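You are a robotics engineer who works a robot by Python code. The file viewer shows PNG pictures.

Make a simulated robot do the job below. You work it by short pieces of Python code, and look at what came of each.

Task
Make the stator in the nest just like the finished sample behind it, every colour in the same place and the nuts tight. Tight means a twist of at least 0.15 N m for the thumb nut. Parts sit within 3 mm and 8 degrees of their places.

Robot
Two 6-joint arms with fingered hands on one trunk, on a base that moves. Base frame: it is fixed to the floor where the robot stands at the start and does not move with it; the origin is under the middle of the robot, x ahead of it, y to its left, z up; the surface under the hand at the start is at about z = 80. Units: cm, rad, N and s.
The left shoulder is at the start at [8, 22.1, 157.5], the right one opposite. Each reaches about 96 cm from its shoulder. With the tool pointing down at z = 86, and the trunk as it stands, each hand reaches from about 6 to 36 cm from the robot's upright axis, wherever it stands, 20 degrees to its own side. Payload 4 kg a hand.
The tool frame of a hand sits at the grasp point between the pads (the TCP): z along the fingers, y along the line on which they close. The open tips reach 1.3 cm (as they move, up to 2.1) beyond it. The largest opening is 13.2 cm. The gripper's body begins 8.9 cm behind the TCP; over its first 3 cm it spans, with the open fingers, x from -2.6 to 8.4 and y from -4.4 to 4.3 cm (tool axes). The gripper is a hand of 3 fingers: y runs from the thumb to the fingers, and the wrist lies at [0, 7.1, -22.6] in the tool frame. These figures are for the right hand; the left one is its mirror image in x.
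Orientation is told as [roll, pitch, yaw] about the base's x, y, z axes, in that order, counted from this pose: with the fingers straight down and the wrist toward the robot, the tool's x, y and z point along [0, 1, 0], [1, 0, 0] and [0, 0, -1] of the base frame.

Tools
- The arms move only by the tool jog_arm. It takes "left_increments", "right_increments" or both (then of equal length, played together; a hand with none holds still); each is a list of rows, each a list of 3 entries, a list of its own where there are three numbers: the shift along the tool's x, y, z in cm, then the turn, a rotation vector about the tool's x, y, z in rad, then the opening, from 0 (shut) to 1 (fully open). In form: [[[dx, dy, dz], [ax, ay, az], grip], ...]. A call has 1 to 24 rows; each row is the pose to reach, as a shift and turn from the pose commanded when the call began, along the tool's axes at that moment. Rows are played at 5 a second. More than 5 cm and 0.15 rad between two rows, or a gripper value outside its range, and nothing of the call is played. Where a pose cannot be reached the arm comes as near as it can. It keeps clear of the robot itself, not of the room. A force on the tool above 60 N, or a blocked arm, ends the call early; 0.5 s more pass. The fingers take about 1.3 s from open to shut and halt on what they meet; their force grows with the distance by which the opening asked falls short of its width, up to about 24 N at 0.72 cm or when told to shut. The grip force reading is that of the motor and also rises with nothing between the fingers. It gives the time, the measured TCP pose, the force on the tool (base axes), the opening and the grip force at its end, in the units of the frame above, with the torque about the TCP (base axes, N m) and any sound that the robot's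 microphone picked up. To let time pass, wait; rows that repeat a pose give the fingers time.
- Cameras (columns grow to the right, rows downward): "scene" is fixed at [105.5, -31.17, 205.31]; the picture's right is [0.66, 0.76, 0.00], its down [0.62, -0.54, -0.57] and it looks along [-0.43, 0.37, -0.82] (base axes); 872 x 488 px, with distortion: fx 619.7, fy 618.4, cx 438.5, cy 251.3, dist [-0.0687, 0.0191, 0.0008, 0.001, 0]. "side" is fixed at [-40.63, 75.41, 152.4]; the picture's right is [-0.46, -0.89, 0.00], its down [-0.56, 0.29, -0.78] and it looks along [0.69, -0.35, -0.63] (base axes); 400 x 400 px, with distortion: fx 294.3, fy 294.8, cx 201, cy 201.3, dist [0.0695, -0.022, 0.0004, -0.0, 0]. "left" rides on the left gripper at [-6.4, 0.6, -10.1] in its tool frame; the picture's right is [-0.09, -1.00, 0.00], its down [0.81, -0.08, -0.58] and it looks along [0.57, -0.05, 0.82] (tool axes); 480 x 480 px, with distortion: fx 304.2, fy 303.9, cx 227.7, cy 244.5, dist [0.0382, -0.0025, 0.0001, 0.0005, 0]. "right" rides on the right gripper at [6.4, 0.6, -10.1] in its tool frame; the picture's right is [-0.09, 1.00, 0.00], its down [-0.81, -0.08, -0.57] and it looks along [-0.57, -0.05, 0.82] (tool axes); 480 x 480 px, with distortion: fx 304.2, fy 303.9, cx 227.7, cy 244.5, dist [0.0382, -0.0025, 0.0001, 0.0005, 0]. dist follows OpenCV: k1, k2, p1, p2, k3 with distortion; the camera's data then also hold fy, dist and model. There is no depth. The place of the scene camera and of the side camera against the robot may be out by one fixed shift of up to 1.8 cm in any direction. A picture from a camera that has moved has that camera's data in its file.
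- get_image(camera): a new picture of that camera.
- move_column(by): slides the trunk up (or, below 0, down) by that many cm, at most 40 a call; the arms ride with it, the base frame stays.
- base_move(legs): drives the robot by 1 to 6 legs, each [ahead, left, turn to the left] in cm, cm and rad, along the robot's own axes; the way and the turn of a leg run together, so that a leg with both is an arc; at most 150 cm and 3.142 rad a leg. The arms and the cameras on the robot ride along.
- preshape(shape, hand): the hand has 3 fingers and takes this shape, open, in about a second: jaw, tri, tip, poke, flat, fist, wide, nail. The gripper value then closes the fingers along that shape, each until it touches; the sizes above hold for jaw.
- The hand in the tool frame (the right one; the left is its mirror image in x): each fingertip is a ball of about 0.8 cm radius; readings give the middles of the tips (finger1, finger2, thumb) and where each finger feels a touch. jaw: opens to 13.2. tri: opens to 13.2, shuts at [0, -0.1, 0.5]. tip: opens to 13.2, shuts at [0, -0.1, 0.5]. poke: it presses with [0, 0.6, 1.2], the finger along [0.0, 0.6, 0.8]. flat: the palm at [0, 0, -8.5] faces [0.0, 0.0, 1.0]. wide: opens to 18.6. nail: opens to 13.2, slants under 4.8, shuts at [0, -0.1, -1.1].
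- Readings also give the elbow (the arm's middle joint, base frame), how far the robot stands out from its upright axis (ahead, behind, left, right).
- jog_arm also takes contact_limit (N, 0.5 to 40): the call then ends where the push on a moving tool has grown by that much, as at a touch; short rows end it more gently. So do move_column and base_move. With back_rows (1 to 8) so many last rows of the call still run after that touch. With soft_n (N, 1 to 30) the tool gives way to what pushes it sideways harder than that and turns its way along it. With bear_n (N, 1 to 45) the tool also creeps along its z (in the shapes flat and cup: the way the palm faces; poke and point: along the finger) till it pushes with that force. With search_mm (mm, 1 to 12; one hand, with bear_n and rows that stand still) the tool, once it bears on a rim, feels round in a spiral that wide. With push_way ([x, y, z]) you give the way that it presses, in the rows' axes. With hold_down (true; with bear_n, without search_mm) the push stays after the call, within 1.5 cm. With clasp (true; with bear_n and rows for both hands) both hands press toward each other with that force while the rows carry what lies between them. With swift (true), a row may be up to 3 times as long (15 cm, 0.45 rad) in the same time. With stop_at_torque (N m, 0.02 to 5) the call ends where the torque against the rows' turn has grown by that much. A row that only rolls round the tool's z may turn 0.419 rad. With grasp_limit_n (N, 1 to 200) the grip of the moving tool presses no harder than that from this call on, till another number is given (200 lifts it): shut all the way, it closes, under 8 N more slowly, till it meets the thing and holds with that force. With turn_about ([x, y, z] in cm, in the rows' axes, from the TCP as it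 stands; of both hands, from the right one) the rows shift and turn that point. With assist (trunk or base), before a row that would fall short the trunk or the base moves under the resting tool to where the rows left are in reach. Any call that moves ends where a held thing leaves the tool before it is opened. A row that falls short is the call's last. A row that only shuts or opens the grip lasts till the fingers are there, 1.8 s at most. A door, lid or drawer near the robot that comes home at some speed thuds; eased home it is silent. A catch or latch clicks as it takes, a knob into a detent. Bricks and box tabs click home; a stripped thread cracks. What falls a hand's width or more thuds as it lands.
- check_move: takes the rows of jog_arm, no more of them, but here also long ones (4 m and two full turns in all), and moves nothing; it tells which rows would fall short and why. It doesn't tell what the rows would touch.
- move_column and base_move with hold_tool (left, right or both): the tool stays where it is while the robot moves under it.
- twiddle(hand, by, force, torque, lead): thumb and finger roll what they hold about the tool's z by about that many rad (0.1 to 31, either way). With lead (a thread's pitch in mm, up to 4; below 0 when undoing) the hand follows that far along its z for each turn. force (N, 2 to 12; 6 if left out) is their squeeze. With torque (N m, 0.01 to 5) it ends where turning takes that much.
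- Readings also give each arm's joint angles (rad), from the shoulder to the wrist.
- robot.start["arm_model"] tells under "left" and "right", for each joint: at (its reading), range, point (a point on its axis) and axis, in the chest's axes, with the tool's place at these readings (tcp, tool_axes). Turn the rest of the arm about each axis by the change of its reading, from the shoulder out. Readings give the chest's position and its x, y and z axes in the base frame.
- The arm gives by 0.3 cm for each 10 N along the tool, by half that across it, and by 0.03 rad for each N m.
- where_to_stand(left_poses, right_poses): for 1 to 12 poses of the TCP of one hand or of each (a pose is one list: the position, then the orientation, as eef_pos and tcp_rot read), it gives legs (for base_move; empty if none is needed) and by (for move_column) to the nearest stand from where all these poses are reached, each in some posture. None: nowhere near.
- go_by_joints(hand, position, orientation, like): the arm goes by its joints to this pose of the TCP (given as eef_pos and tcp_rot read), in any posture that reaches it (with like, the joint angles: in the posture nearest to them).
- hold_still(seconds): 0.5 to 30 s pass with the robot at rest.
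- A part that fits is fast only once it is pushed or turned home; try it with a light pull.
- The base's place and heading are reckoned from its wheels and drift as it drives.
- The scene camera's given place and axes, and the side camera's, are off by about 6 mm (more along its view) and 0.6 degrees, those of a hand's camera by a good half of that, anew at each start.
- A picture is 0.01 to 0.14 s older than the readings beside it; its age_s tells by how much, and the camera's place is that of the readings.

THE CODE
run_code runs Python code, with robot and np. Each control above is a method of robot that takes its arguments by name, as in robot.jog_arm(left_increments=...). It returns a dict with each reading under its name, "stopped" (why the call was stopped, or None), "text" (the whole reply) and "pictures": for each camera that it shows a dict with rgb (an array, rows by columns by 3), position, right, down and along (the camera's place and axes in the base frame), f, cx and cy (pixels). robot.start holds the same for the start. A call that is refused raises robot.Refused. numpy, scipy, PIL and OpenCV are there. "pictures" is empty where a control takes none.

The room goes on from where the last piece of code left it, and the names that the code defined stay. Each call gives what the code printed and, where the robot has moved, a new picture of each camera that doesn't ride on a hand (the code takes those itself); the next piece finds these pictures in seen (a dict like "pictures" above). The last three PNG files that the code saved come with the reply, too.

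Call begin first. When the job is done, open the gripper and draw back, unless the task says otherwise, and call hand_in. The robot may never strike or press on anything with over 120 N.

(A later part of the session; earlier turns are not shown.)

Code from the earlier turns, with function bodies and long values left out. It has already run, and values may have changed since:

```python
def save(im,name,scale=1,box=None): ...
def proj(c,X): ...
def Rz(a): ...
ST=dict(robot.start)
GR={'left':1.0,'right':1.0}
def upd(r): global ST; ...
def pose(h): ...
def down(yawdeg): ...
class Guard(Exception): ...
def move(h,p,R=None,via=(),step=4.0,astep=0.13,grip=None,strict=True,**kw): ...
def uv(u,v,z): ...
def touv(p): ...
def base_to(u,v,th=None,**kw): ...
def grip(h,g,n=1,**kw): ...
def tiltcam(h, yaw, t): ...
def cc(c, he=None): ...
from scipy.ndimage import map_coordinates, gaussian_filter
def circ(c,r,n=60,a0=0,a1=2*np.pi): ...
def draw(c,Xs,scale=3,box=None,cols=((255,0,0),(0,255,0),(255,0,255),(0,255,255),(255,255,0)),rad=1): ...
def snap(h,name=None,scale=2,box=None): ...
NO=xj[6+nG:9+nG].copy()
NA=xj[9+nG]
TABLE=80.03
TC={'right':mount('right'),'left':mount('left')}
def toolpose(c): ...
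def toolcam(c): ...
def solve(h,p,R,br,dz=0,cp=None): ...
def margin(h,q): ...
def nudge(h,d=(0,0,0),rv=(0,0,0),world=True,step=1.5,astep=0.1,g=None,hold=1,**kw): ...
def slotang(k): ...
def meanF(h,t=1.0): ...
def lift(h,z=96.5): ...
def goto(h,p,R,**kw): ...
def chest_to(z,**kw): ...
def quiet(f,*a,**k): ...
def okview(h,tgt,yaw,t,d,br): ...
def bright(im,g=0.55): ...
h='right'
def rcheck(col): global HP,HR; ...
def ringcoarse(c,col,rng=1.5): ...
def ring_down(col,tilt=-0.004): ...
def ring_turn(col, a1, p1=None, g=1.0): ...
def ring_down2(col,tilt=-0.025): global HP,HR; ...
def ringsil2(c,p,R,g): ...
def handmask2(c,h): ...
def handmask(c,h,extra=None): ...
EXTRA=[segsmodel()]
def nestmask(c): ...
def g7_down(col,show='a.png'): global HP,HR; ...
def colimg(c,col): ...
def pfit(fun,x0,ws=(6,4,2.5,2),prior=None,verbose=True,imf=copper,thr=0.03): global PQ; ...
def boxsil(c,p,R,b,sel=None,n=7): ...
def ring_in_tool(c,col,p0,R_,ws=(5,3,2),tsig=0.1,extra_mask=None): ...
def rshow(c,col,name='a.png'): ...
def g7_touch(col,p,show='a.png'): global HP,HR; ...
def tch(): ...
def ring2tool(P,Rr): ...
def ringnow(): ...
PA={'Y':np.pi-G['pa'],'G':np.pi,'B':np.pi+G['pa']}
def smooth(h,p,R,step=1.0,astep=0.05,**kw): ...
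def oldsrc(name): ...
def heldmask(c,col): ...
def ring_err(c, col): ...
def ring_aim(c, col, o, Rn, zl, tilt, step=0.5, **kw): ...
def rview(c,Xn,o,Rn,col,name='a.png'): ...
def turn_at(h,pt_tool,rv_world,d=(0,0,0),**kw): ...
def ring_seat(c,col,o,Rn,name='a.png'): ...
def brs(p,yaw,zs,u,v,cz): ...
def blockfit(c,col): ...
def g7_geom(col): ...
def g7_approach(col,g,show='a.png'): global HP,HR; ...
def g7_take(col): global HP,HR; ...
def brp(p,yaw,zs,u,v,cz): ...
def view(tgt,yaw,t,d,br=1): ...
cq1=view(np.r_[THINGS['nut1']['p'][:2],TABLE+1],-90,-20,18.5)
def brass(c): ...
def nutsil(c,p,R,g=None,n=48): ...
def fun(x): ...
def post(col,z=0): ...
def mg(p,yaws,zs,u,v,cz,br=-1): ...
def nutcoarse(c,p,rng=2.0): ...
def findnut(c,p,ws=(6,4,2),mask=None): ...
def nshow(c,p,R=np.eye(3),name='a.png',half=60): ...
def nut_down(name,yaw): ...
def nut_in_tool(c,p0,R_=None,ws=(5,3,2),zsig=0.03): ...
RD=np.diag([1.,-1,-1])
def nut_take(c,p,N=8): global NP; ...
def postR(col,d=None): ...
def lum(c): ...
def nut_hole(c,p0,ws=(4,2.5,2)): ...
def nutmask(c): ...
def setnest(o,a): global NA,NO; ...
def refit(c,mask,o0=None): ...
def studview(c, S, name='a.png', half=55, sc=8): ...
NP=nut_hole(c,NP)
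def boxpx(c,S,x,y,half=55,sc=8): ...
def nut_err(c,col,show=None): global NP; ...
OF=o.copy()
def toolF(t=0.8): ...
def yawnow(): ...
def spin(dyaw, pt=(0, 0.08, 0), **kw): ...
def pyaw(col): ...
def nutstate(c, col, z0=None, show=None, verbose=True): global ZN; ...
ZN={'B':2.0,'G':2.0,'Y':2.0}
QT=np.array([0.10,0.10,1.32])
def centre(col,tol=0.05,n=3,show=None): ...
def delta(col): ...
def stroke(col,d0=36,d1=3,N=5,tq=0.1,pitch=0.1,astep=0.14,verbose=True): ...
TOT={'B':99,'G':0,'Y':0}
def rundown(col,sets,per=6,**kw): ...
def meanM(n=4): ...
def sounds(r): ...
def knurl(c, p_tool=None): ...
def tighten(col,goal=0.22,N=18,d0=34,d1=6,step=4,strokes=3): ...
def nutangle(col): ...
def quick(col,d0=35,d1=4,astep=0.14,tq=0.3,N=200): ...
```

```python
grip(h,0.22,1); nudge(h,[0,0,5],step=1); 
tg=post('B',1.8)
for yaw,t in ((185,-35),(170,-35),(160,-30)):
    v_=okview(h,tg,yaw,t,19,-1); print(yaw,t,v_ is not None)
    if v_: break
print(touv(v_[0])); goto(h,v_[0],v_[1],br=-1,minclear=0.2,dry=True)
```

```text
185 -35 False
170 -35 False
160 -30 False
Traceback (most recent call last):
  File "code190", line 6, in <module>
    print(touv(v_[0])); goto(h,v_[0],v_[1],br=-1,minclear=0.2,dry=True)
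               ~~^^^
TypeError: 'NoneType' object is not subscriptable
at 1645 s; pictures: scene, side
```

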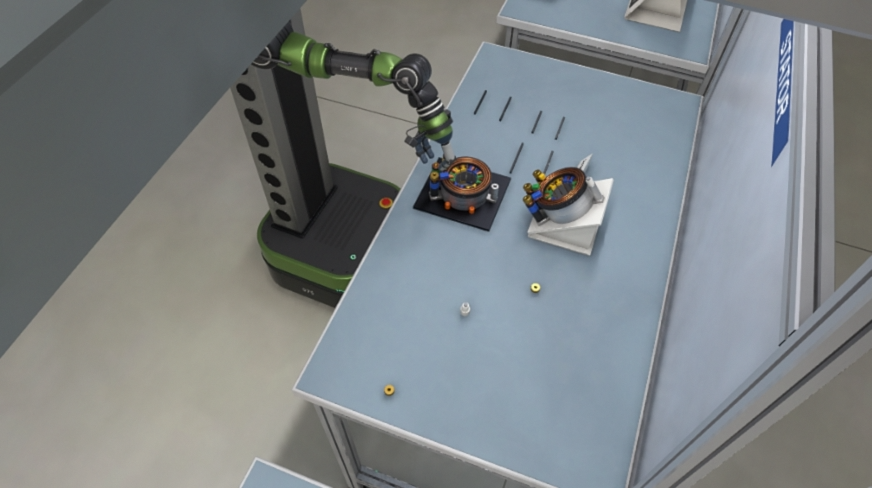

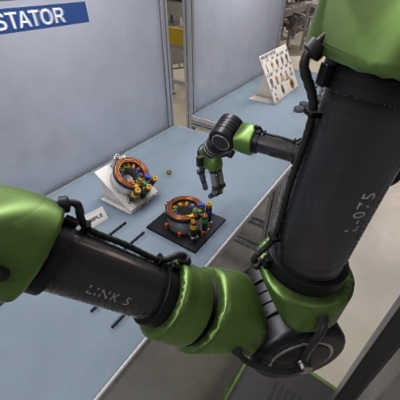

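```python
def sideposes(tg,yaws,ts,dist=19,elev=20,br=-1):
    out=[]
    for yaw in yaws:
        for t in ts:
            R=tiltcam(h,yaw,t); a=np.radians(yaw+90); cam=tg+dist*np.array([np.cos(a)*np.cos(np.radians(elev)),np.sin(a)*np.cos(np.radians(elev)),np.sin(np.radians(elev))])
            p=cam-R@TC[h][0]; q=solve(h,p,R,br); m=margin(h,q) if q is not None and np.sign(q[6])==br else -1
            if m>0.08: out.append((round(m,2),yaw,t,p,R))
    return out
L_=sideposes(tg,(130,150,170,190,210),(-10,-15,-20))
for l in L_: print(l[:3],touv(l[3]))
```

```text
(np.float64(0.2), 130, -10) [32.63 19.05 85.91]
(np.float64(0.16), 130, -15) [33.37 19.2  86.66]
(np.float64(0.13), 130, -20) [34.05 19.35 87.47]
(np.float64(0.17), 150, -10) [34.12 16.02 85.91]
(np.float64(0.15), 150, -15) [34.76 16.43 86.66]
(np.float64(0.12), 150, -20) [35.35 16.79 87.47]
(np.float64(0.22), 170, -10) [36.55 13.69 85.91]
(np.float64(0.21), 170, -15) [37.02 14.29 86.66]
(np.float64(0.19), 170, -20) [37.44 14.83 87.47]
at 1645 s; pictures: none, as the robot has not moved
```

```python
_,_,_,p,R=sideposes(tg,(170,),(-12,))[0]
move(h,[p[0],p[1],95],R); grip(h,0.7,1); move(h,p,R); c=cc(snap(h)); cs1=c
im=np.rot90(bright(c['rgb']),2).copy(); q=479-proj(c,tg)[0]; b=[int(q[0]-70),int(q[1]-45),int(q[0]+60),int(q[1]+55)]; save(im,'a.png',8,b)
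im=np.rot90(bright(cq1['rgb']),2).copy(); save(im,'b.png',8,(330,0,430,100))
```

```text
at 1648 s; pictures: scene, side, a.png, b.png
```

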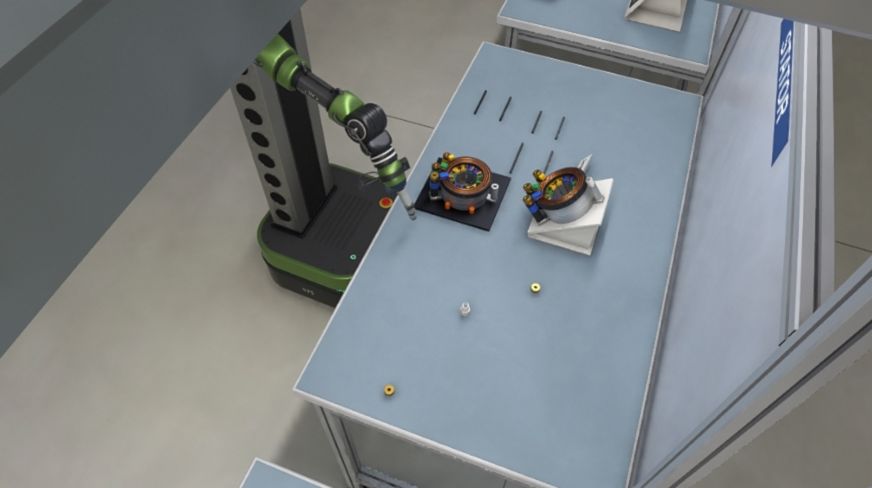

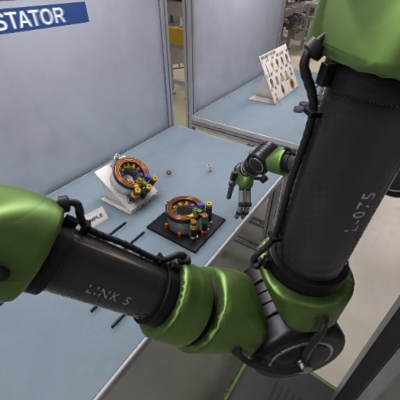

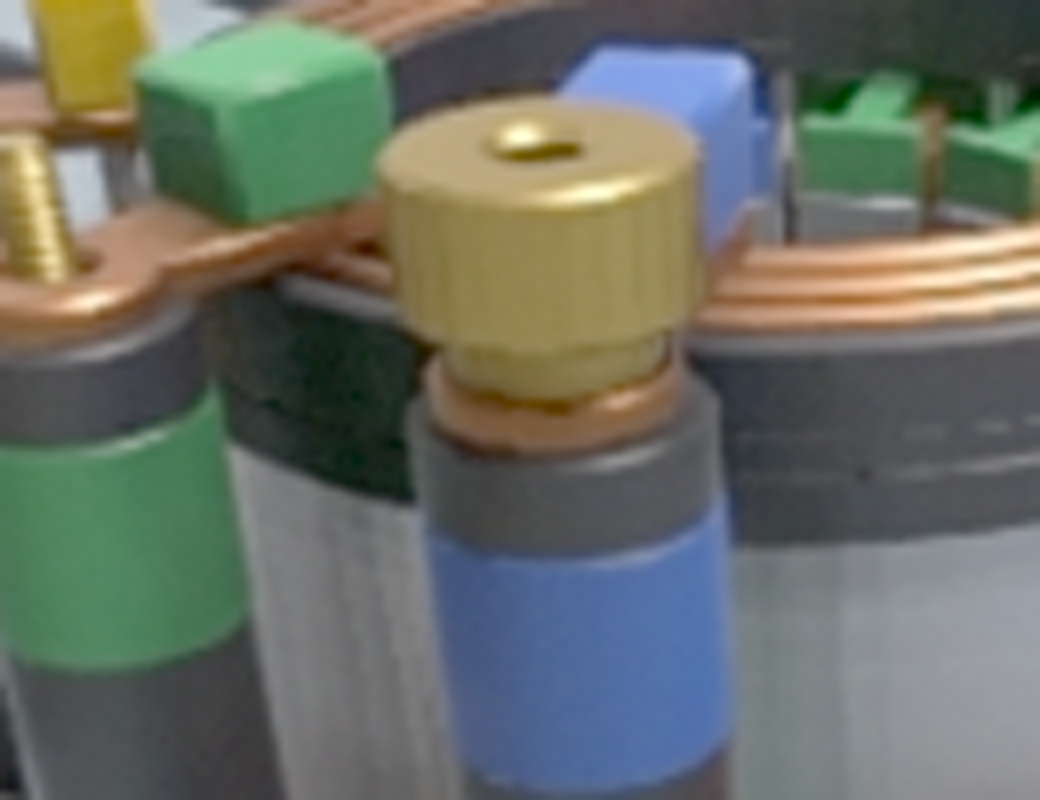

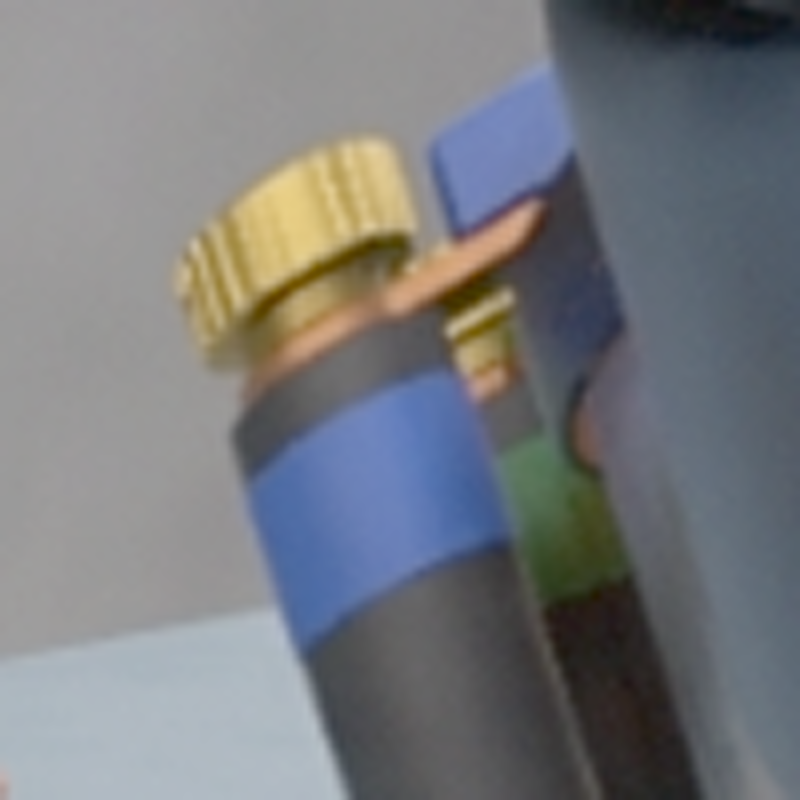

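```python
p,R=pose(h); move(h,[p[0],p[1],95],R); grip(h,0.25,1,grasp_limit_n=8); goto(h,uv(43,8,104),down(150),br=-1)
base_to(10,30); chest_to(146); print('left',touv(pose('left')[0]),'right',touv(pose(h)[0]))
c,pn=nut_down('nut1',145)
```

```text
base uv [10.   29.79] hd 28.2 None
chest z 146.07 None
left [ 46.71  78.52 107.87] right [59.53 -3.74 93.03]
coarse [ 0.16  0.3  -0.3 ]
nut [63.63 40.18 80.03] [0.09 0.1 ] (48, 0.29)
nut [63.41 40.22 80.03] [-0.22  0.04] (48, 0.22)
nut [63.83 40.4  80.03] [0.42 0.18] (44, 0.33)
in tool [-0.18  0.02  2.47]
at 1661 s; pictures: scene, side, a.png
```

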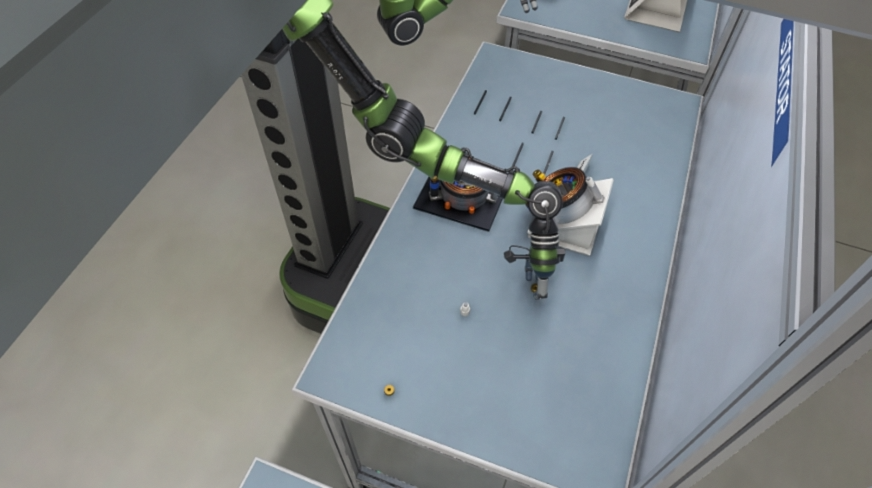

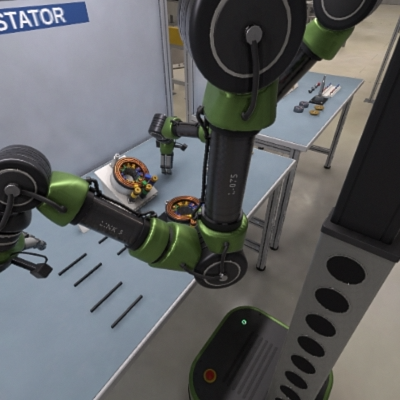

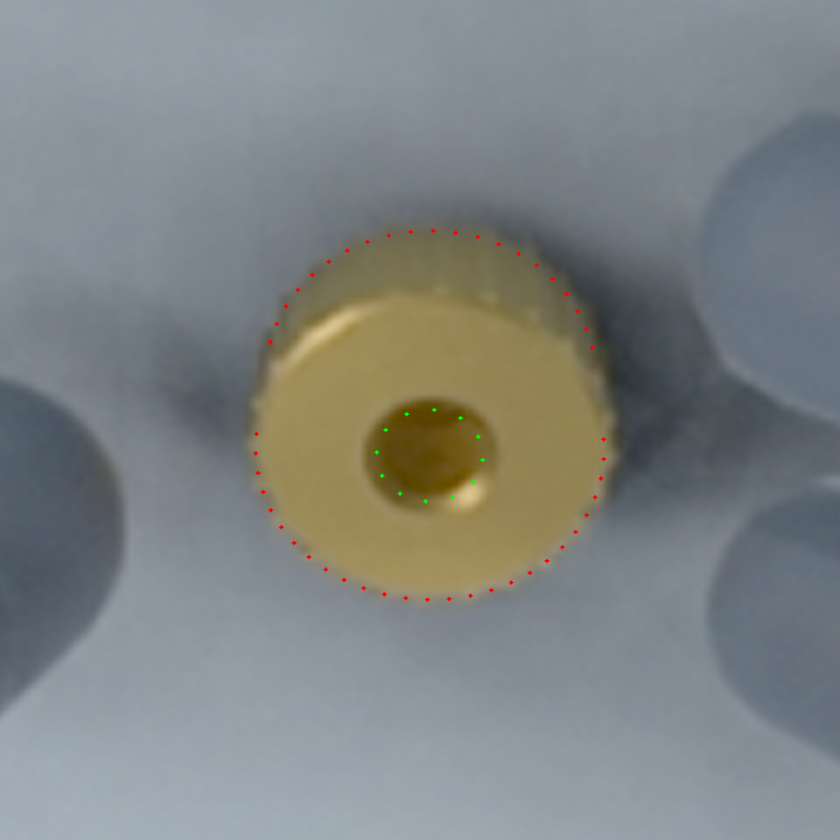

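```python
def nut_take(c,p,N=8):
    global NP
    tp,tR=toolpose(c); e=tR.T@(p-tp)
    r=quiet(nudge,h,[e[0]*.7,(e[1]-0.15)*.7,1.3],world=False,step=0.06,contact_limit=2); print(r['stopped'] is not None,meanF(h,0.5),tch(),pose(h)[0][2]-TABLE)
    if not r['stopped']: raise Guard('no table')
    nudge(h,[0,0,0.17])
    for i in range(2):
        c=cc(snap(h)); NP=nut_in_tool(c,np.array([0,0.15,1.5]),ws=(8,5,3,2)); print('before',NP,PQ,toolpose(c)[0][2]-TABLE)
        if abs(NP[0])<0.06 and abs(NP[1]-0.12)<0.08: break
        nudge(h,[NP[0],NP[1]-0.12,0],world=False)
    grip(h,0.0,1,grasp_limit_n=N); print(meanF(h,0.5),ST[h+'_grip_width'],ST[h+'_grip_force'],tch())
    nudge(h,[0,0,1.5],step=0.3); c=cc(snap(h)); NP=nut_in_tool(c,NP); print('up',NP,PQ,ST[h+'_grip_width'],tch()); NP=nut_hole(c,NP); nshow(toolcam(c),NP,RD); return c
c=nut_take(c,pn)
```

```text
True [ 0.11  0.21 -0.05] [] 1.3400000000000034
before [0.03 0.13 1.49] (49, 0.21) 1.5878520735543304
[ 0.19  0.17 -0.24] 1.39 7.5 ['right_touch: [[0.77, 1.01, 0.5], [-0.71, 1.09, 0.48], [-0.02, -0.76, 0.39]]']
up [0.04 0.28 1.49] (41, 0.23) 1.39 ['right_touch: [[0.74, 1.07, 0.52], [-0.71, 1.1, 0.49], [0.02, -0.69, 0.38]]']
hole [0.   0.3  1.49] r 0.41 (32, 0.13)
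at 1671 s; pictures: scene, side, a.png
```

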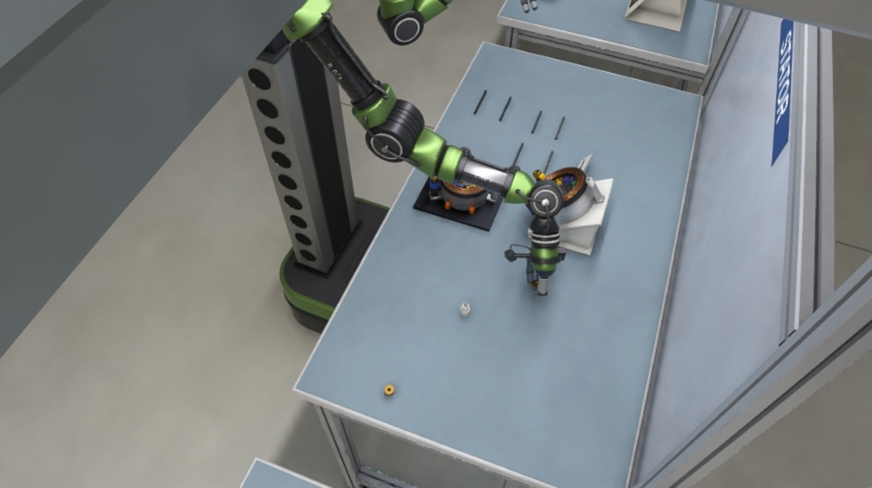

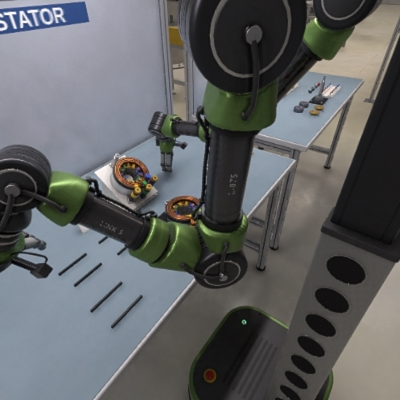

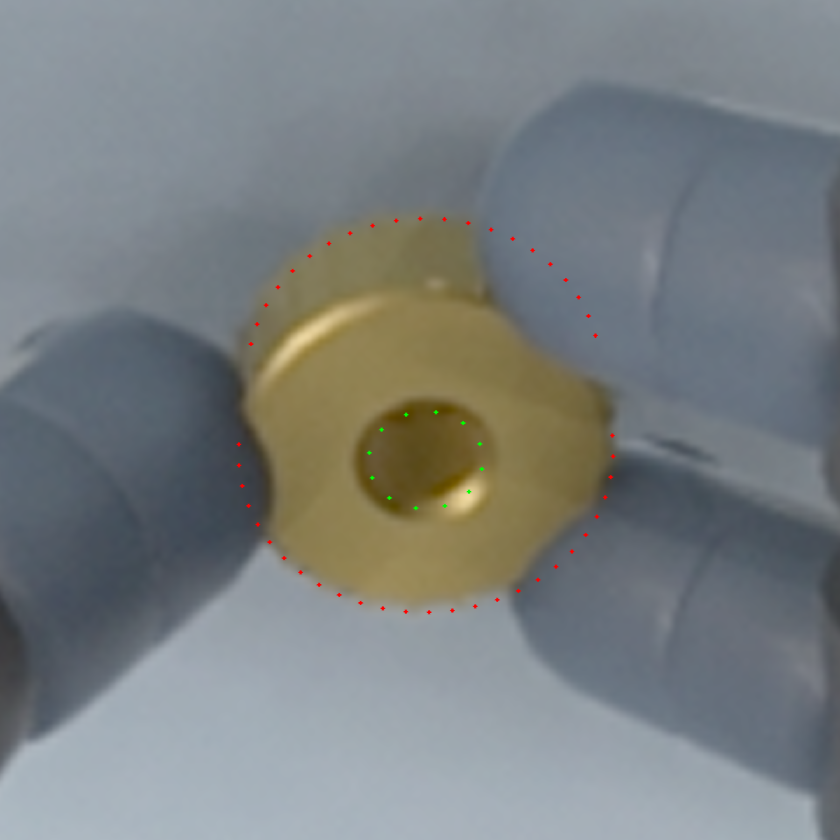

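```python
def to_posts(col):
    global OF,NP
    chest_to(157.5); base_to(-6,42)
    R=postR('B'); goto(h,post('B',8)-R@NP-R@[8,0,0],R,br=-1,held=1.6); c=cc(snap(h)); NP=nut_hole(c,NP)
    # coarse search on the segments' colours, then the edge fit
    X=np.array([slotxy0(k) for k in range(12)]); ims={k:gaussian_filter(colimg(c,k)-colimg(c,k).min(),1.0) for k in 'YGB'}; best=(-1,)
    for dx in np.arange(-2,2.01,.1):
        for dy in np.arange(-2,2.01,.1):
            sc=0
            for k in 'YGB':
                P=np.array([[r*np.cos(a),r*np.sin(a),SEGZ] for a in SEGA[k] for r in (2.9,3.5)])@Rz(NA).T+NO+[dx,dy,0]; q=proj(c,P); sc+=map_coordinates(ims[k],[q[:,1],q[:,0]],order=1,cval=0).sum()
            if sc>best[0]: best=(sc,dx,dy)
    print('coarse',np.round(best,2)); o,a,Xn=refit(c,nutmask(c),NO+[best[1],best[2],0])
    d=dict(c); d['rgb']=bright(c['rgb']); save(draw(d,[Xn,np.vstack([circ(o+Rz(a+PA[k])@[8.31,0,2.35],0.28,10)[0] for k in 'YGB'])],3,(70,0,390,280),rad=.8),'a.png'); return o,a
print(np.round(np.vstack([e_[0] for e_ in EXTRA]).mean(0),2)); print([np.round(np.degrees(np.arctan2(*e_[0].mean(0)[1::-1])),1) for e_ in EXTRA])
```

```text
[ 0.02  0.   -0.04]
[np.float64(4.1)]
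at 1671 s; pictures: none, as the robot has not moved
```

```python
SEGA={'G':[slotang(k) for k in (0,11,5,6)],'Y':[slotang(k) for k in (1,2,7,8)],'B':[slotang(k) for k in (3,4,9,10)]}; SEGZ=0.0
slotxy0=lambda k:[0,0]
lift(h,89); goto(h,uv(59,-3,92),down(155),br=-1,held=1.6)
o,a=to_posts('G')
```

```text
chest z 157.51 None
base uv [-5.67 42.27] hd 28.0 None
hole [0.   0.23 1.49] r 0.39 (32, 0.05)
coarse [4.2 0.3 0.2]
fit n=288 inl=0.81 med=0.28
fit n=277 inl=0.81 med=0.29
moved [ 0.29  0.43 -0.12] 0.018877863639668088
at 1679 s; pictures: scene, side, a.png
```

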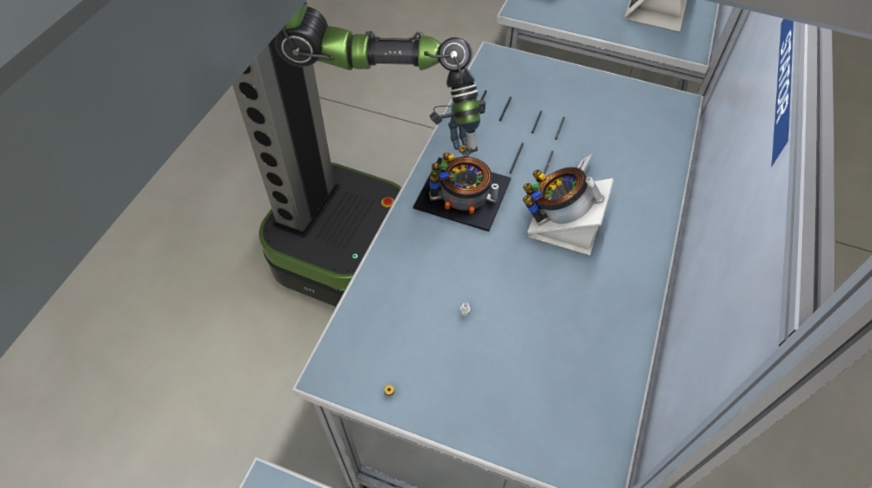

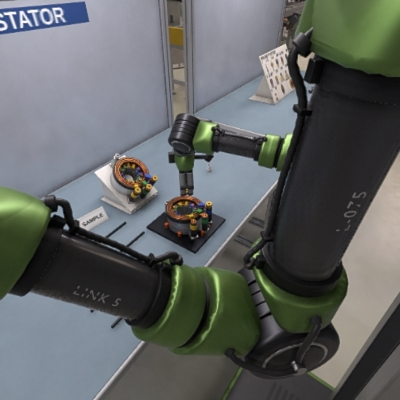

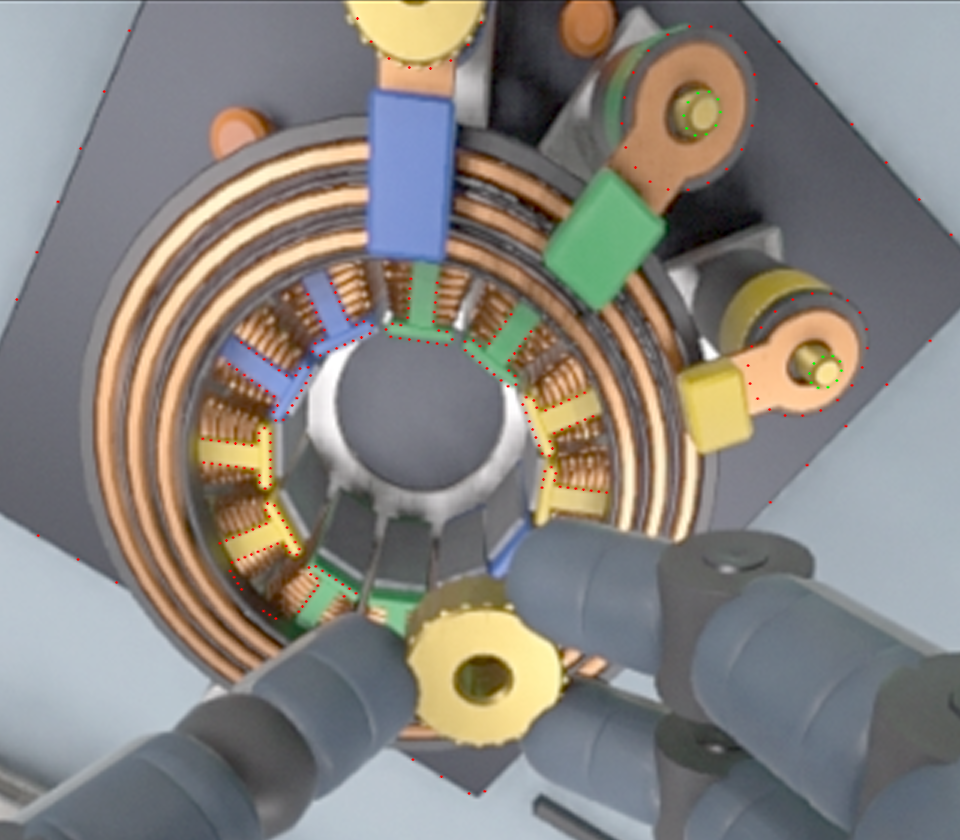

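```python
setnest(o,a); OF=o.copy()
def nut_hover(col):
    R=postR(col); move(h,post(col,5.8)-R@NP,R,via=[(post(col,7.5)-R@NP,R)]); upd(robot.hold_still(seconds=0.5)); c=cc(snap(h)); e,S=nut_err(c,col,'b.png')
    if np.abs(e[:2]).max()>0.7: raise Guard('far off')
    for z in (3.8,2.9):
        nudge(h,-e*[.85,.85,1]+[0,0,z],step=0.4,contact_limit=3); c=cc(snap(h)); e,S=nut_err(c,col,'a.png' if z<3 else None)
    return e
e=nut_hover('G')
```

```text
NP [-0.01  0.2   1.49] nest [-0.21 -0.01  0.5 ] nut-stud (tool axes) [-0.25  0.2   5.72]
nut bottom - stud [0.22 0.36 5.54] in tool axes [-0.37  0.19 -5.54]
NP [-0.01  0.2   1.49] nest [-0.16  0.    0.24] nut-stud (tool axes) [ 0.04 -0.05  3.75]
NP [-0.01  0.2   1.49] nest [0.08 0.   0.2 ] nut-stud (tool axes) [0.02 0.07 2.98]
nut bottom - stud [0.07 0.1  2.8 ] in tool axes [-0.1   0.06 -2.8 ]
at 1684 s; pictures: scene, side, b.png, a.png
```

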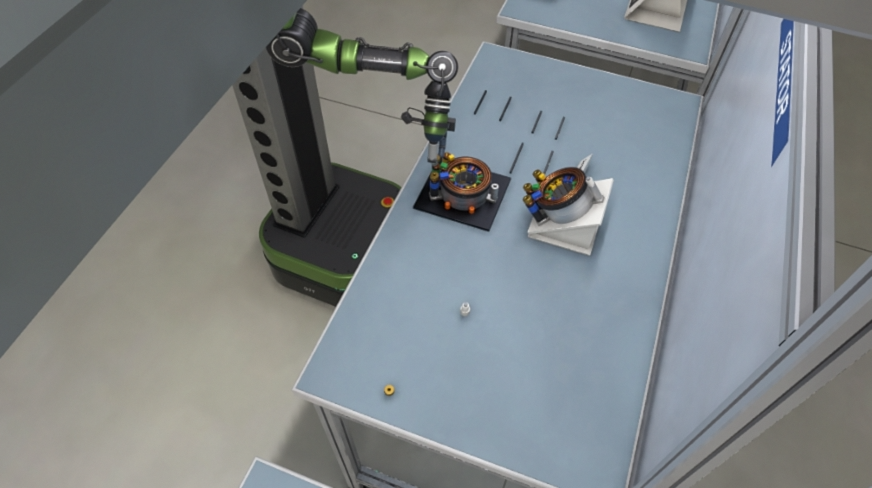

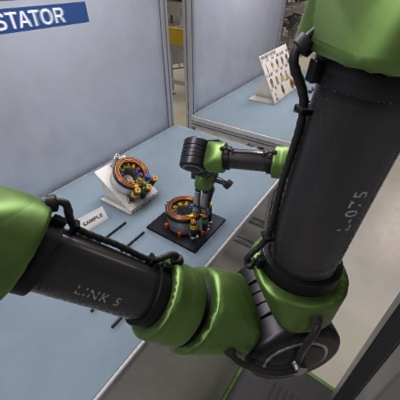

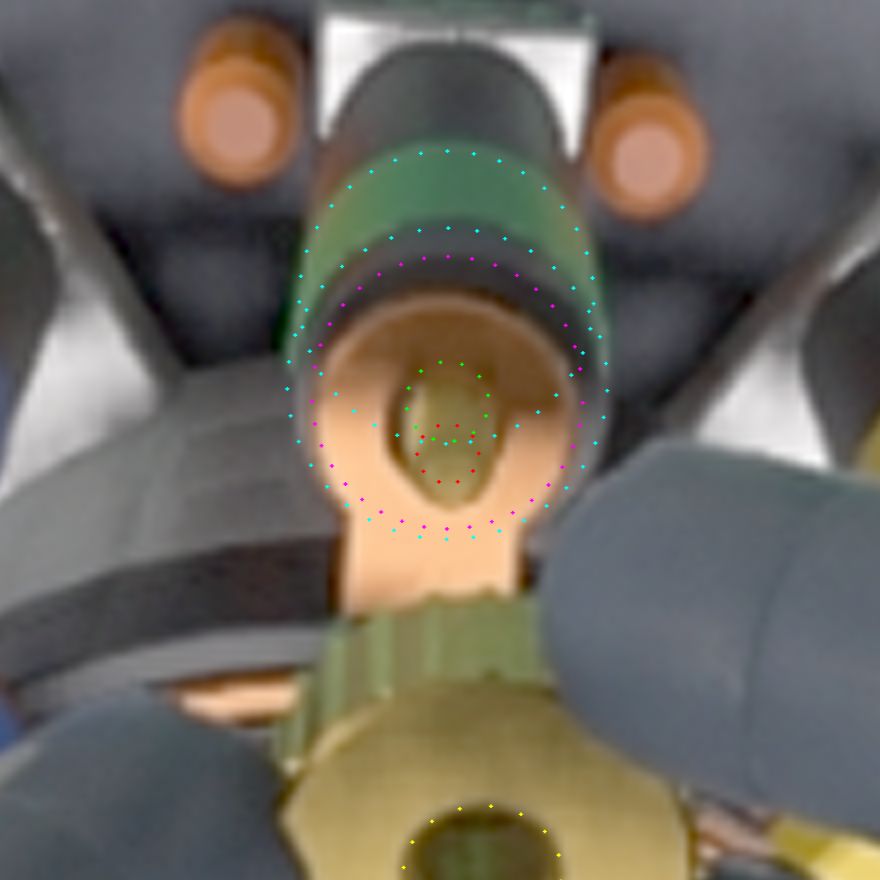

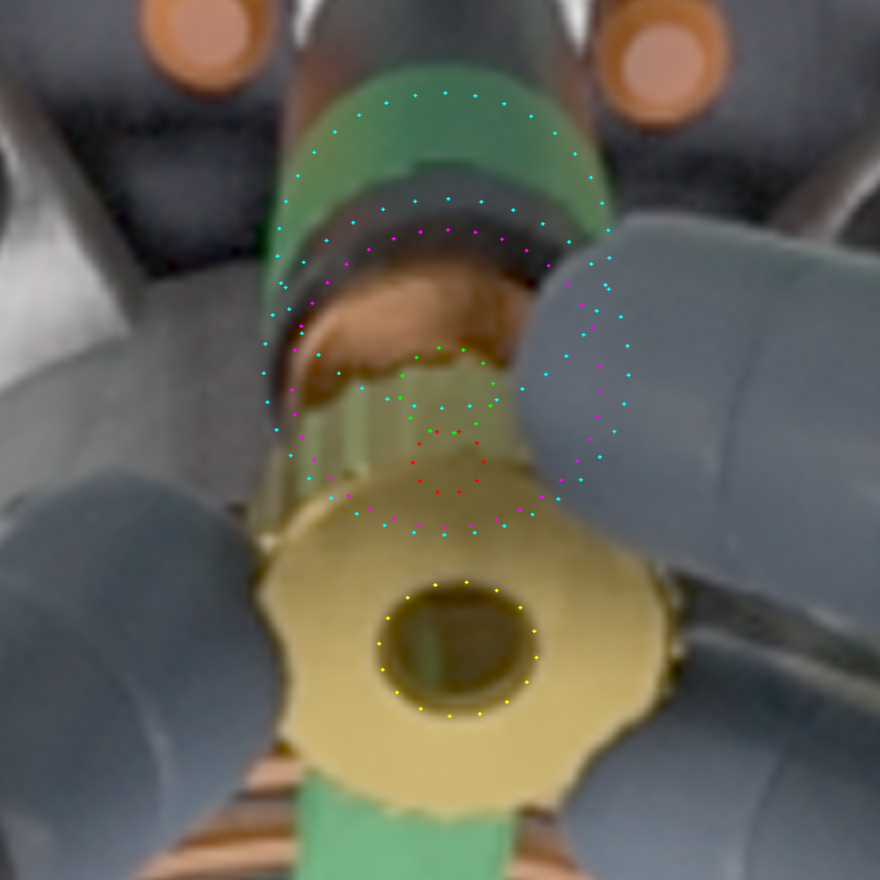

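```python
r=nudge(h,[-0.01,-0.06,0.45],world=False,step=0.1,contact_limit=2); c=cc(snap(h)); e,S=nut_err(c,'G')
eT=pose(h)[1].T@e
r=nudge(h,[-eT[0]*.7,-eT[1]*.7,0.75],world=False,step=0.04,contact_limit=2); print(toolF(),tch())
c=cc(snap(h)); e,S=nut_err(c,'G','a.png')
```

```text
NP [-0.01  0.2   1.49] nest [-0.04 -0.16  0.21] nut-stud (tool axes) [-0.04 -0.05  2.45]
STOP: stopped in row 14 (right hand): the force on the tool changed by as much as was asked; the commanded pose now lies on the row's line, as far along as the tool got
[-0.97 -0.78  0.53] ['right_touch: [[0.69, 0.96, 0.44], [-0.72, 0.97, 0.46], [-0.05, -0.79, 0.41]]']
NP [-0.01  0.19  1.49] nest [-0.07 -0.04  0.31] nut-stud (tool axes) [-0.01  0.02  2.  ]
nut bottom - stud [0.12 0.09 1.82] in tool axes [-0.13  0.   -1.82]
at 1690 s; pictures: scene, side, a.png
```

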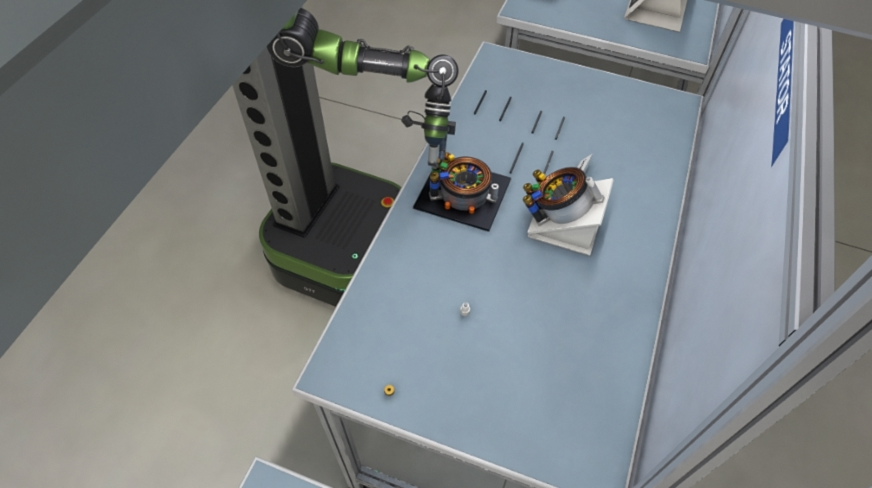

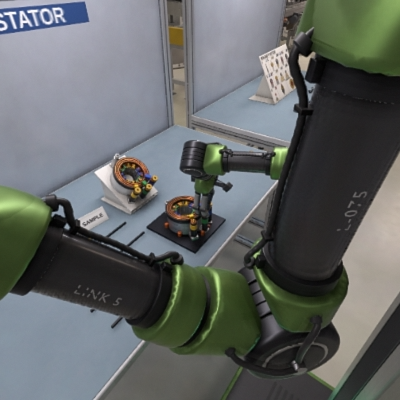

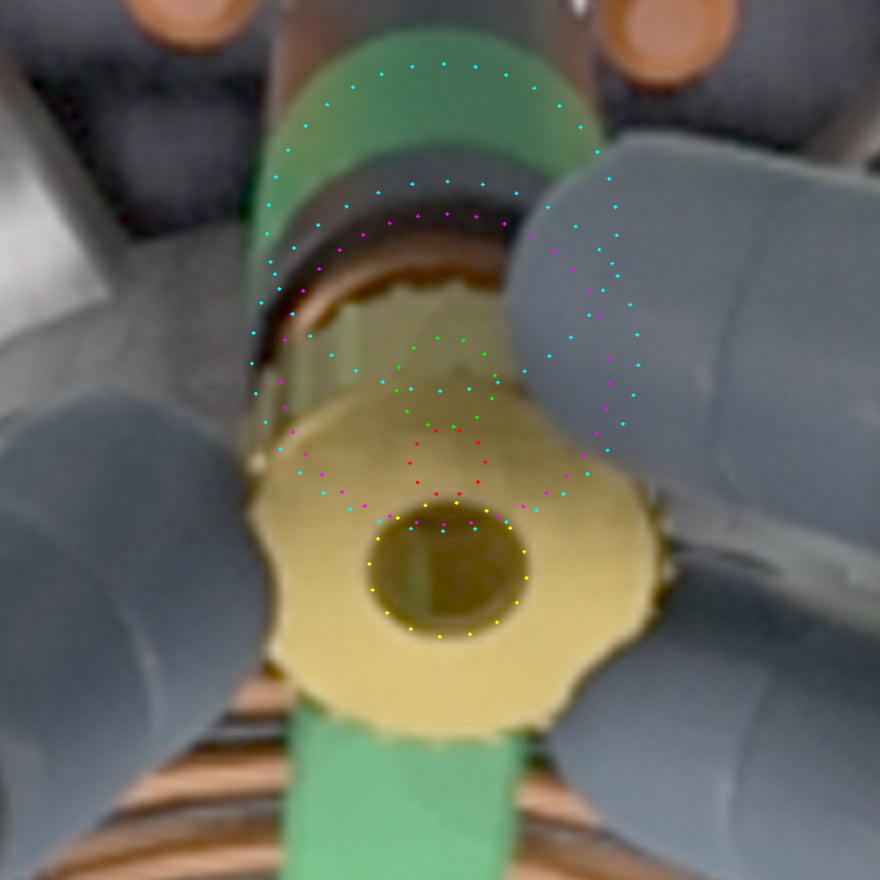

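```python
GO=0.155
def stroke(col,d0=36,d1=3,N=5,tq=0.1,pitch=0.1,astep=0.14,verbose=True):
    r=spin(d0-delta(col),astep=0.2,hold=0) if abs(d0-delta(col))>1.5 else None
    t0=tch() if r else []
    grip(h,0.0,1,grasp_limit_n=N); F0=pose(h)[1].T@np.array(ST[h+'_wrist_force']); w=ST[h+'_grip_width']; da=delta(col)
    r=spin(d1-da,astep=astep,dz=pitch*(da-d1)/360,stop_at_torque=tq); F1=pose(h)[1].T@np.array(ST[h+'_wrist_force']); M=ST[h+'_moment']; db=delta(col); t=tch(); st=r['stopped']; MZ.append(M[2])
    if verbose or sounds(r): print('%.0f->%.0f w %.2f %.2f'%(da,db,w,ST[h+'_grip_width']),F0,F1,M,'STOP' if st else '',t if verbose>1 else '',t0,sounds(r))
    grip(h,GO,1); return da-db,st
def rundown(col,sets,per=6,**kw):
    for s_ in range(sets):
        MZ.clear()
        for k in range(per):
            d_,st=stroke(col,verbose=(k==per-1),**kw); TOT[col]+=d_
            if st: print('stopped after %.0f'%d_,st,ST[h+'_moment']); break
        spin(max(20,kw.get('d1',3)+5)-delta(col),hold=1); print('total',round(TOT[col]),MZ,tch(),end=' '); c,q=centre(col,tol=0.07,n=1,show='a.png')
        if st or np.mean(MZ[-3:])>0.065: return True
    return False
MZ=[]; QT[2]=1.34; ZN['G']=2.03
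r=spin(-9,astep=0.05,dz=0.03,stop_at_torque=0.1,pt=(0,0.19,0)); print(toolF(),ST[h+'_moment'],r['stopped'])
grip(h,GO,1); spin(20-delta('G'),hold=1); centre('G')
print(rundown('G',2))
```

```text
[-3.11  0.51  1.14] [0.01, -0.02, 0.02] None
G nut bottom z 2.08 side 0.01 r 0.38 (32, 0.06) in tool [0.04 0.15 1.13] delta 19.7
G nut bottom z 2.08 side 0.02 r 0.38 (32, 0.08) in tool [0.06 0.13 1.28] delta 19.6
36->3 w 1.18 1.22 [ 0.64 -1.05  0.8 ] [ 3.11  0.39 -0.11] [0.03, 0.02, 0.02]   [] []
total 196 [0.03, 0.02, 0.05, 0.01, 0.04, 0.02] [] G nut bottom z 2.03 side 0.00 r 0.38 (32, 0.04) in tool [0.07 0.15 1.36] delta 19.8
36->3 w 1.48 1.45 [ 0.9  -0.17 -0.4 ] [ 2.77  0.52 -0.3 ] [0.0, 0.02, 0.04]   ['right_touch: [-, [-0.78, 1.21, 0.53], -]'] []
total 394 [0.03, 0.01, 0.05, 0.05, 0.05, 0.04] [] G nut bottom z 1.97 side 0.01 r 0.38 (32, 0.05) in tool [0.02 0.18 1.43] delta 20.2
G nut bottom z 1.97 side 0.01 r 0.38 (32, 0.04) in tool [0.09 0.15 1.31] delta 20.2
False
at 1755 s; pictures: scene, side, a.png
```

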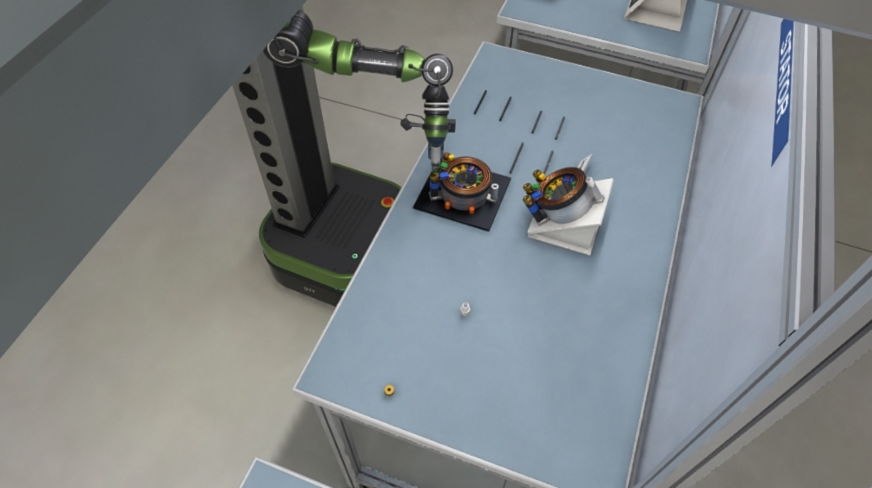

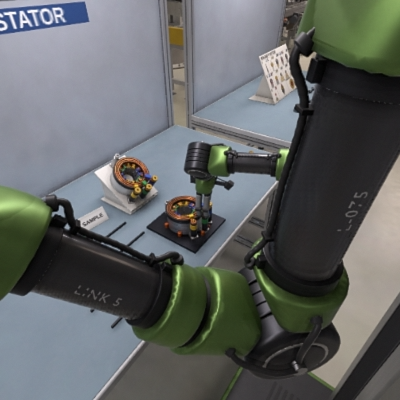

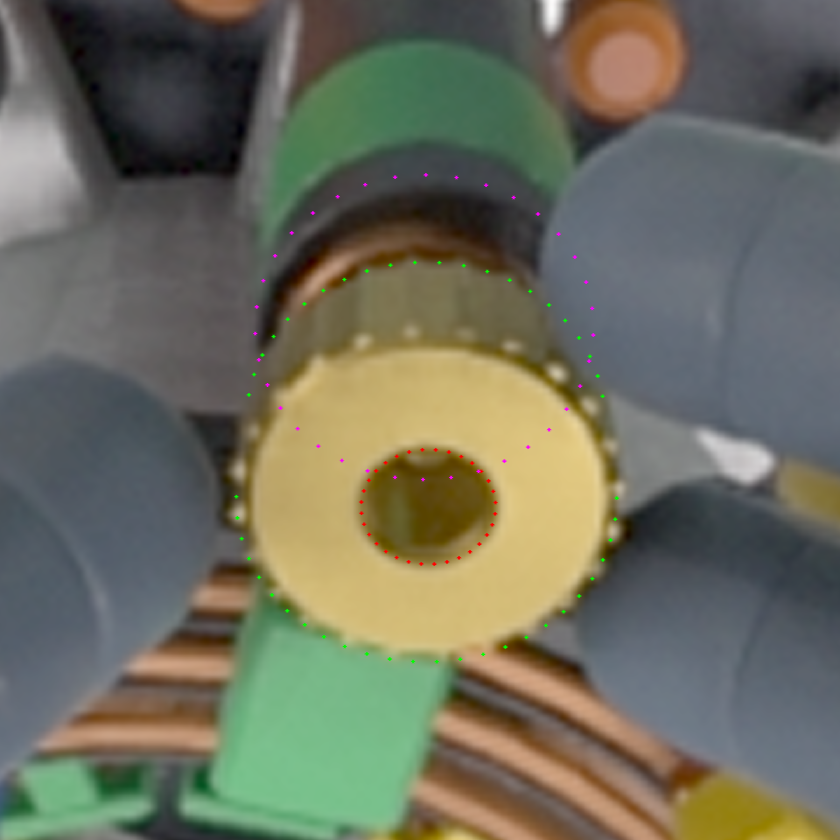

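```python
GO=0.165; QT[:2]=[0.13,0.07]
print(rundown('G',6,per=6))
```

```text
36->3 w 1.16 1.18 [ 0.64 -0.28  0.7 ] [ 2.16 -0.72 -0.41] [-0.02, 0.02, 0.01]   [] []
total 589 [0.01, 0.01, 0.01, 0.05, 0.02, 0.01] [] G nut bottom z 1.91 side 0.01 r 0.39 (32, 0.07) in tool [0.16 0.12 1.33] delta 19.7
36->3 w 1.15 1.23 [ 0.68 -0.19  0.5 ] [ 0.53 -0.25 -0.5 ] [0.02, 0.02, 0.03]   [] []
total 785 [-0.04, 0.03, 0.03, -0.01, 0.0, 0.03] [] G nut bottom z 1.87 side 0.01 r 0.39 (32, 0.1) in tool [0.1  0.17 1.31] delta 19.8
G nut bottom z 1.89 side 0.01 r 0.38 (32, 0.08) in tool [0.15 0.15 1.33] delta 19.8
36->3 w 1.48 1.48 [1.12 0.82 0.  ] [ 1.53 -0.66 -0.31] [0.03, -0.02, -0.03]   [] []
total 981 [-0.02, 0.01, 0.03, 0.02, 0.0, -0.03] [] G nut bottom z 1.79 side 0.01 r 0.39 (32, 0.09) in tool [0.11 0.11 1.32] delta 19.7
36->3 w 1.29 1.29 [-0.14 -0.81 -0.  ] [ 0.52 -2.06  0.49] [0.0, 0.0, 0.0]   [] []
total 1178 [0.03, 0.01, 0.03, 0.04, 0.04, 0.0] [] G nut bottom z 1.76 side 0.01 r 0.39 (32, 0.12) in tool [0.16 0.13 1.24] delta 19.8
G nut bottom z 1.76 side -0.00 r 0.39 (32, 0.14) in tool [0.09 0.04 1.39] delta 19.8
36->3 w 1.29 1.31 [-0.   0.  -0.2] [-0.36  0.36 -0.2 ] [0.04, 0.03, 0.02]   [] []
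total 1374 [0.0, 0.02, 0.02, 0.06, 0.03, 0.02] [] G nut bottom z 1.67 side -0.01 r 0.39 (32, 0.16) in tool [0.12 0.11 1.43] delta 20.0
G nut bottom z 1.70 side 0.00 r 0.39 (32, 0.14) in tool [0.15 0.1  1.35] delta 19.8
36->3 w 1.31 1.33 [-0.58 -0.07 -0.8 ] [-1.3  -2.56  0.1 ] [-0.01, 0.01, 0.07]   [] []
total 1570 [0.03, 0.07, 0.0, 0.02, 0.01, 0.07] [] G nut bottom z 1.65 side 0.01 r 0.39 (32, 0.13) in tool [0.17 0.07 1.31] delta 19.7
False
at 1938 s; pictures: scene, side, a.png
```

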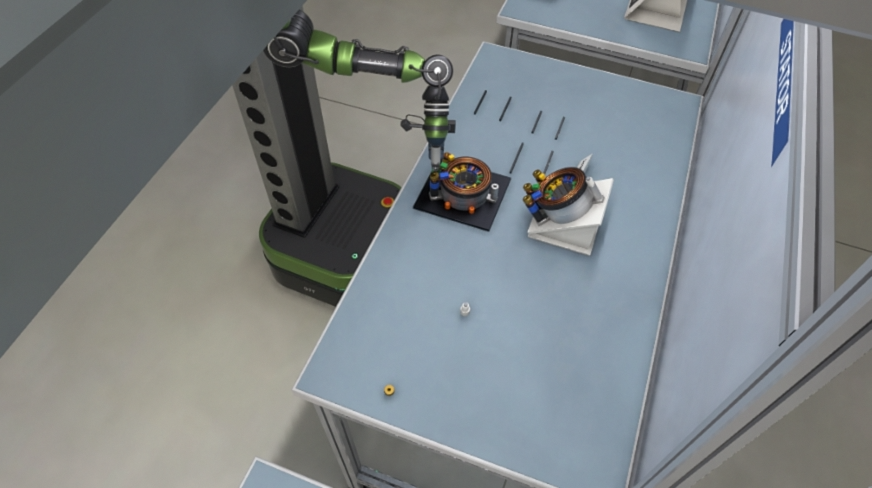

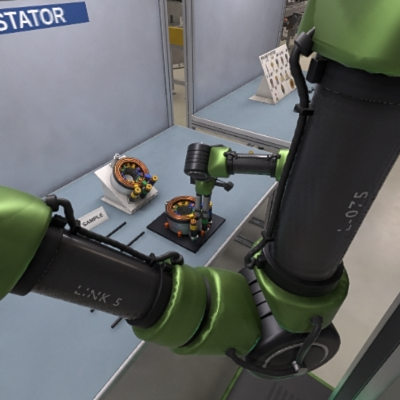

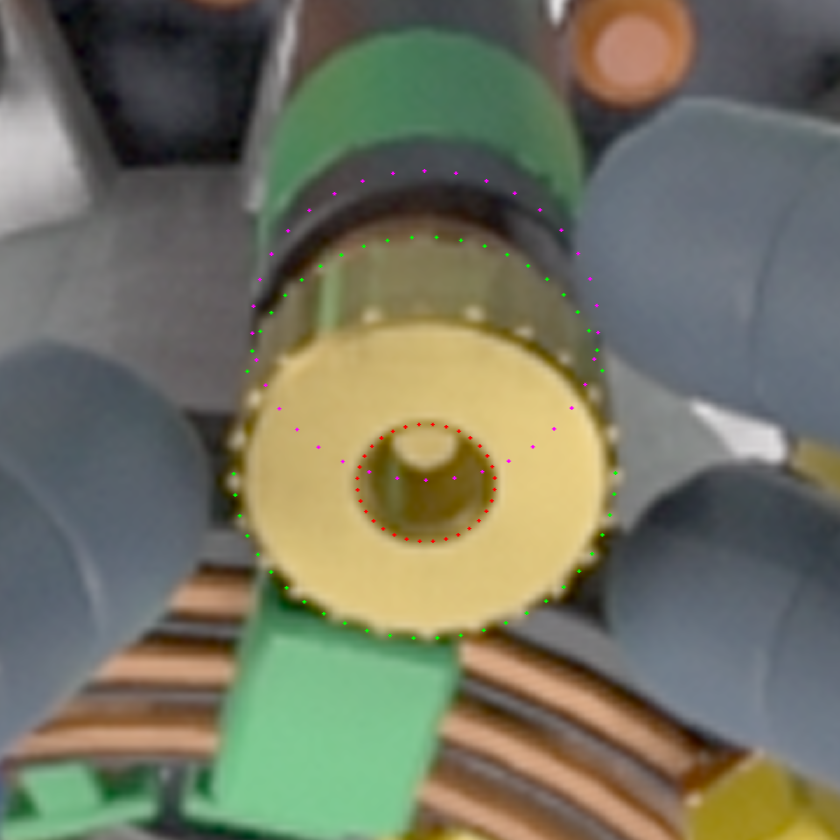

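```python
def tighten(col,goal=0.23,N=200,d0=35,d1=4,step=5,strokes=3):
    for s_ in range(strokes):
        if GR[h]!=GO: grip(h,GO,1)
        spin(d0-delta(col),hold=1); quiet(centre,col,tol=0.06,n=1)
        grip(h,0.0,1,grasp_limit_n=N); upd(robot.hold_still(seconds=1.0)); c=cc(snap(h)); k0=knurl(c)[2]; da=delta(col); out=[]; tot=0
        while delta(col)>d1+step/2:
            r=spin(-step,astep=0.045,stop_at_torque=0.25); M0=ST[h+'_moment'][2]; M,F=meanM(2); c=cc(snap(h)); k1=knurl(c)[2]; db=delta(col)
            dn=((k1-k0)+(da-db)+4)%15-4; k0,da=k1,db; tot+=dn; out.append('%.2f/%.1f'%((M0+2*M[2])/3,dn))
            if sounds(r): print(sounds(r))
            if M[2]>=goal or r['stopped']: print(out,r['stopped'],tch()); return True
        print('twist/nut turn:',out,'sum %.1f'%tot,'grip',ST[h+'_grip_force'],F,tch())
        if tot<2: return True
    return False
QT[2]=1.22
print(tighten('G',strokes=5))
```

```text
twist/nut turn: ['0.05/4.3', '0.04/5.1', '0.05/4.2', '0.07/4.9', '0.08/3.9', '0.13/2.7'] sum 25.1 grip 24.4 [ 0.42 -0.53  0.95] ['right_touch: [[0.85, 0.91, 0.45], [-0.78, 0.9, 0.55], [0.0, -0.85, 0.46]]']
twist/nut turn: ['0.06/0.9', '0.10/4.8', '0.09/4.2', '0.12/4.7', '0.12/5.3', '0.14/3.3'] sum 23.2 grip 24.3 [ 0.39  0.05 -0.1 ] ['right_touch: [[0.8, 0.83, 0.36], [-0.78, 0.88, 0.41], [0.07, -0.96, 0.32]]']
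twist/nut turn: ['0.07/-0.1', '0.13/0.4', '0.13/2.8', '0.16/3.7', '0.17/4.8', '0.13/6.4'] sum 17.9 grip 24.3 [ 3.22 -0.17  0.17] ['right_touch: [[0.67, 0.68, 0.4], [-0.81, 0.91, 0.43], [-0.05, -0.96, 0.28]]']
twist/nut turn: ['0.07/-0.5', '0.10/0.4', '0.16/0.8', '0.21/1.1', '0.15/0.1', '0.20/3.2'] sum 5.1 grip 24.3 [ 7.9  -1.81  0.19] ['right_touch: [[0.68, 0.64, 0.27], [-0.91, 1.03, 0.39], [-0.1, -0.91, 0.19]]']
['0.12/0.8', '0.18/0.6', '0.12/-0.1', '0.18/1.2', '0.23/3.9'] None ['right_touch: [[0.81, 0.81, 0.4], [-0.78, 0.79, 0.51], [0.0, -1.01, 0.32]]']
True
at 2018 s; pictures: scene, side
```

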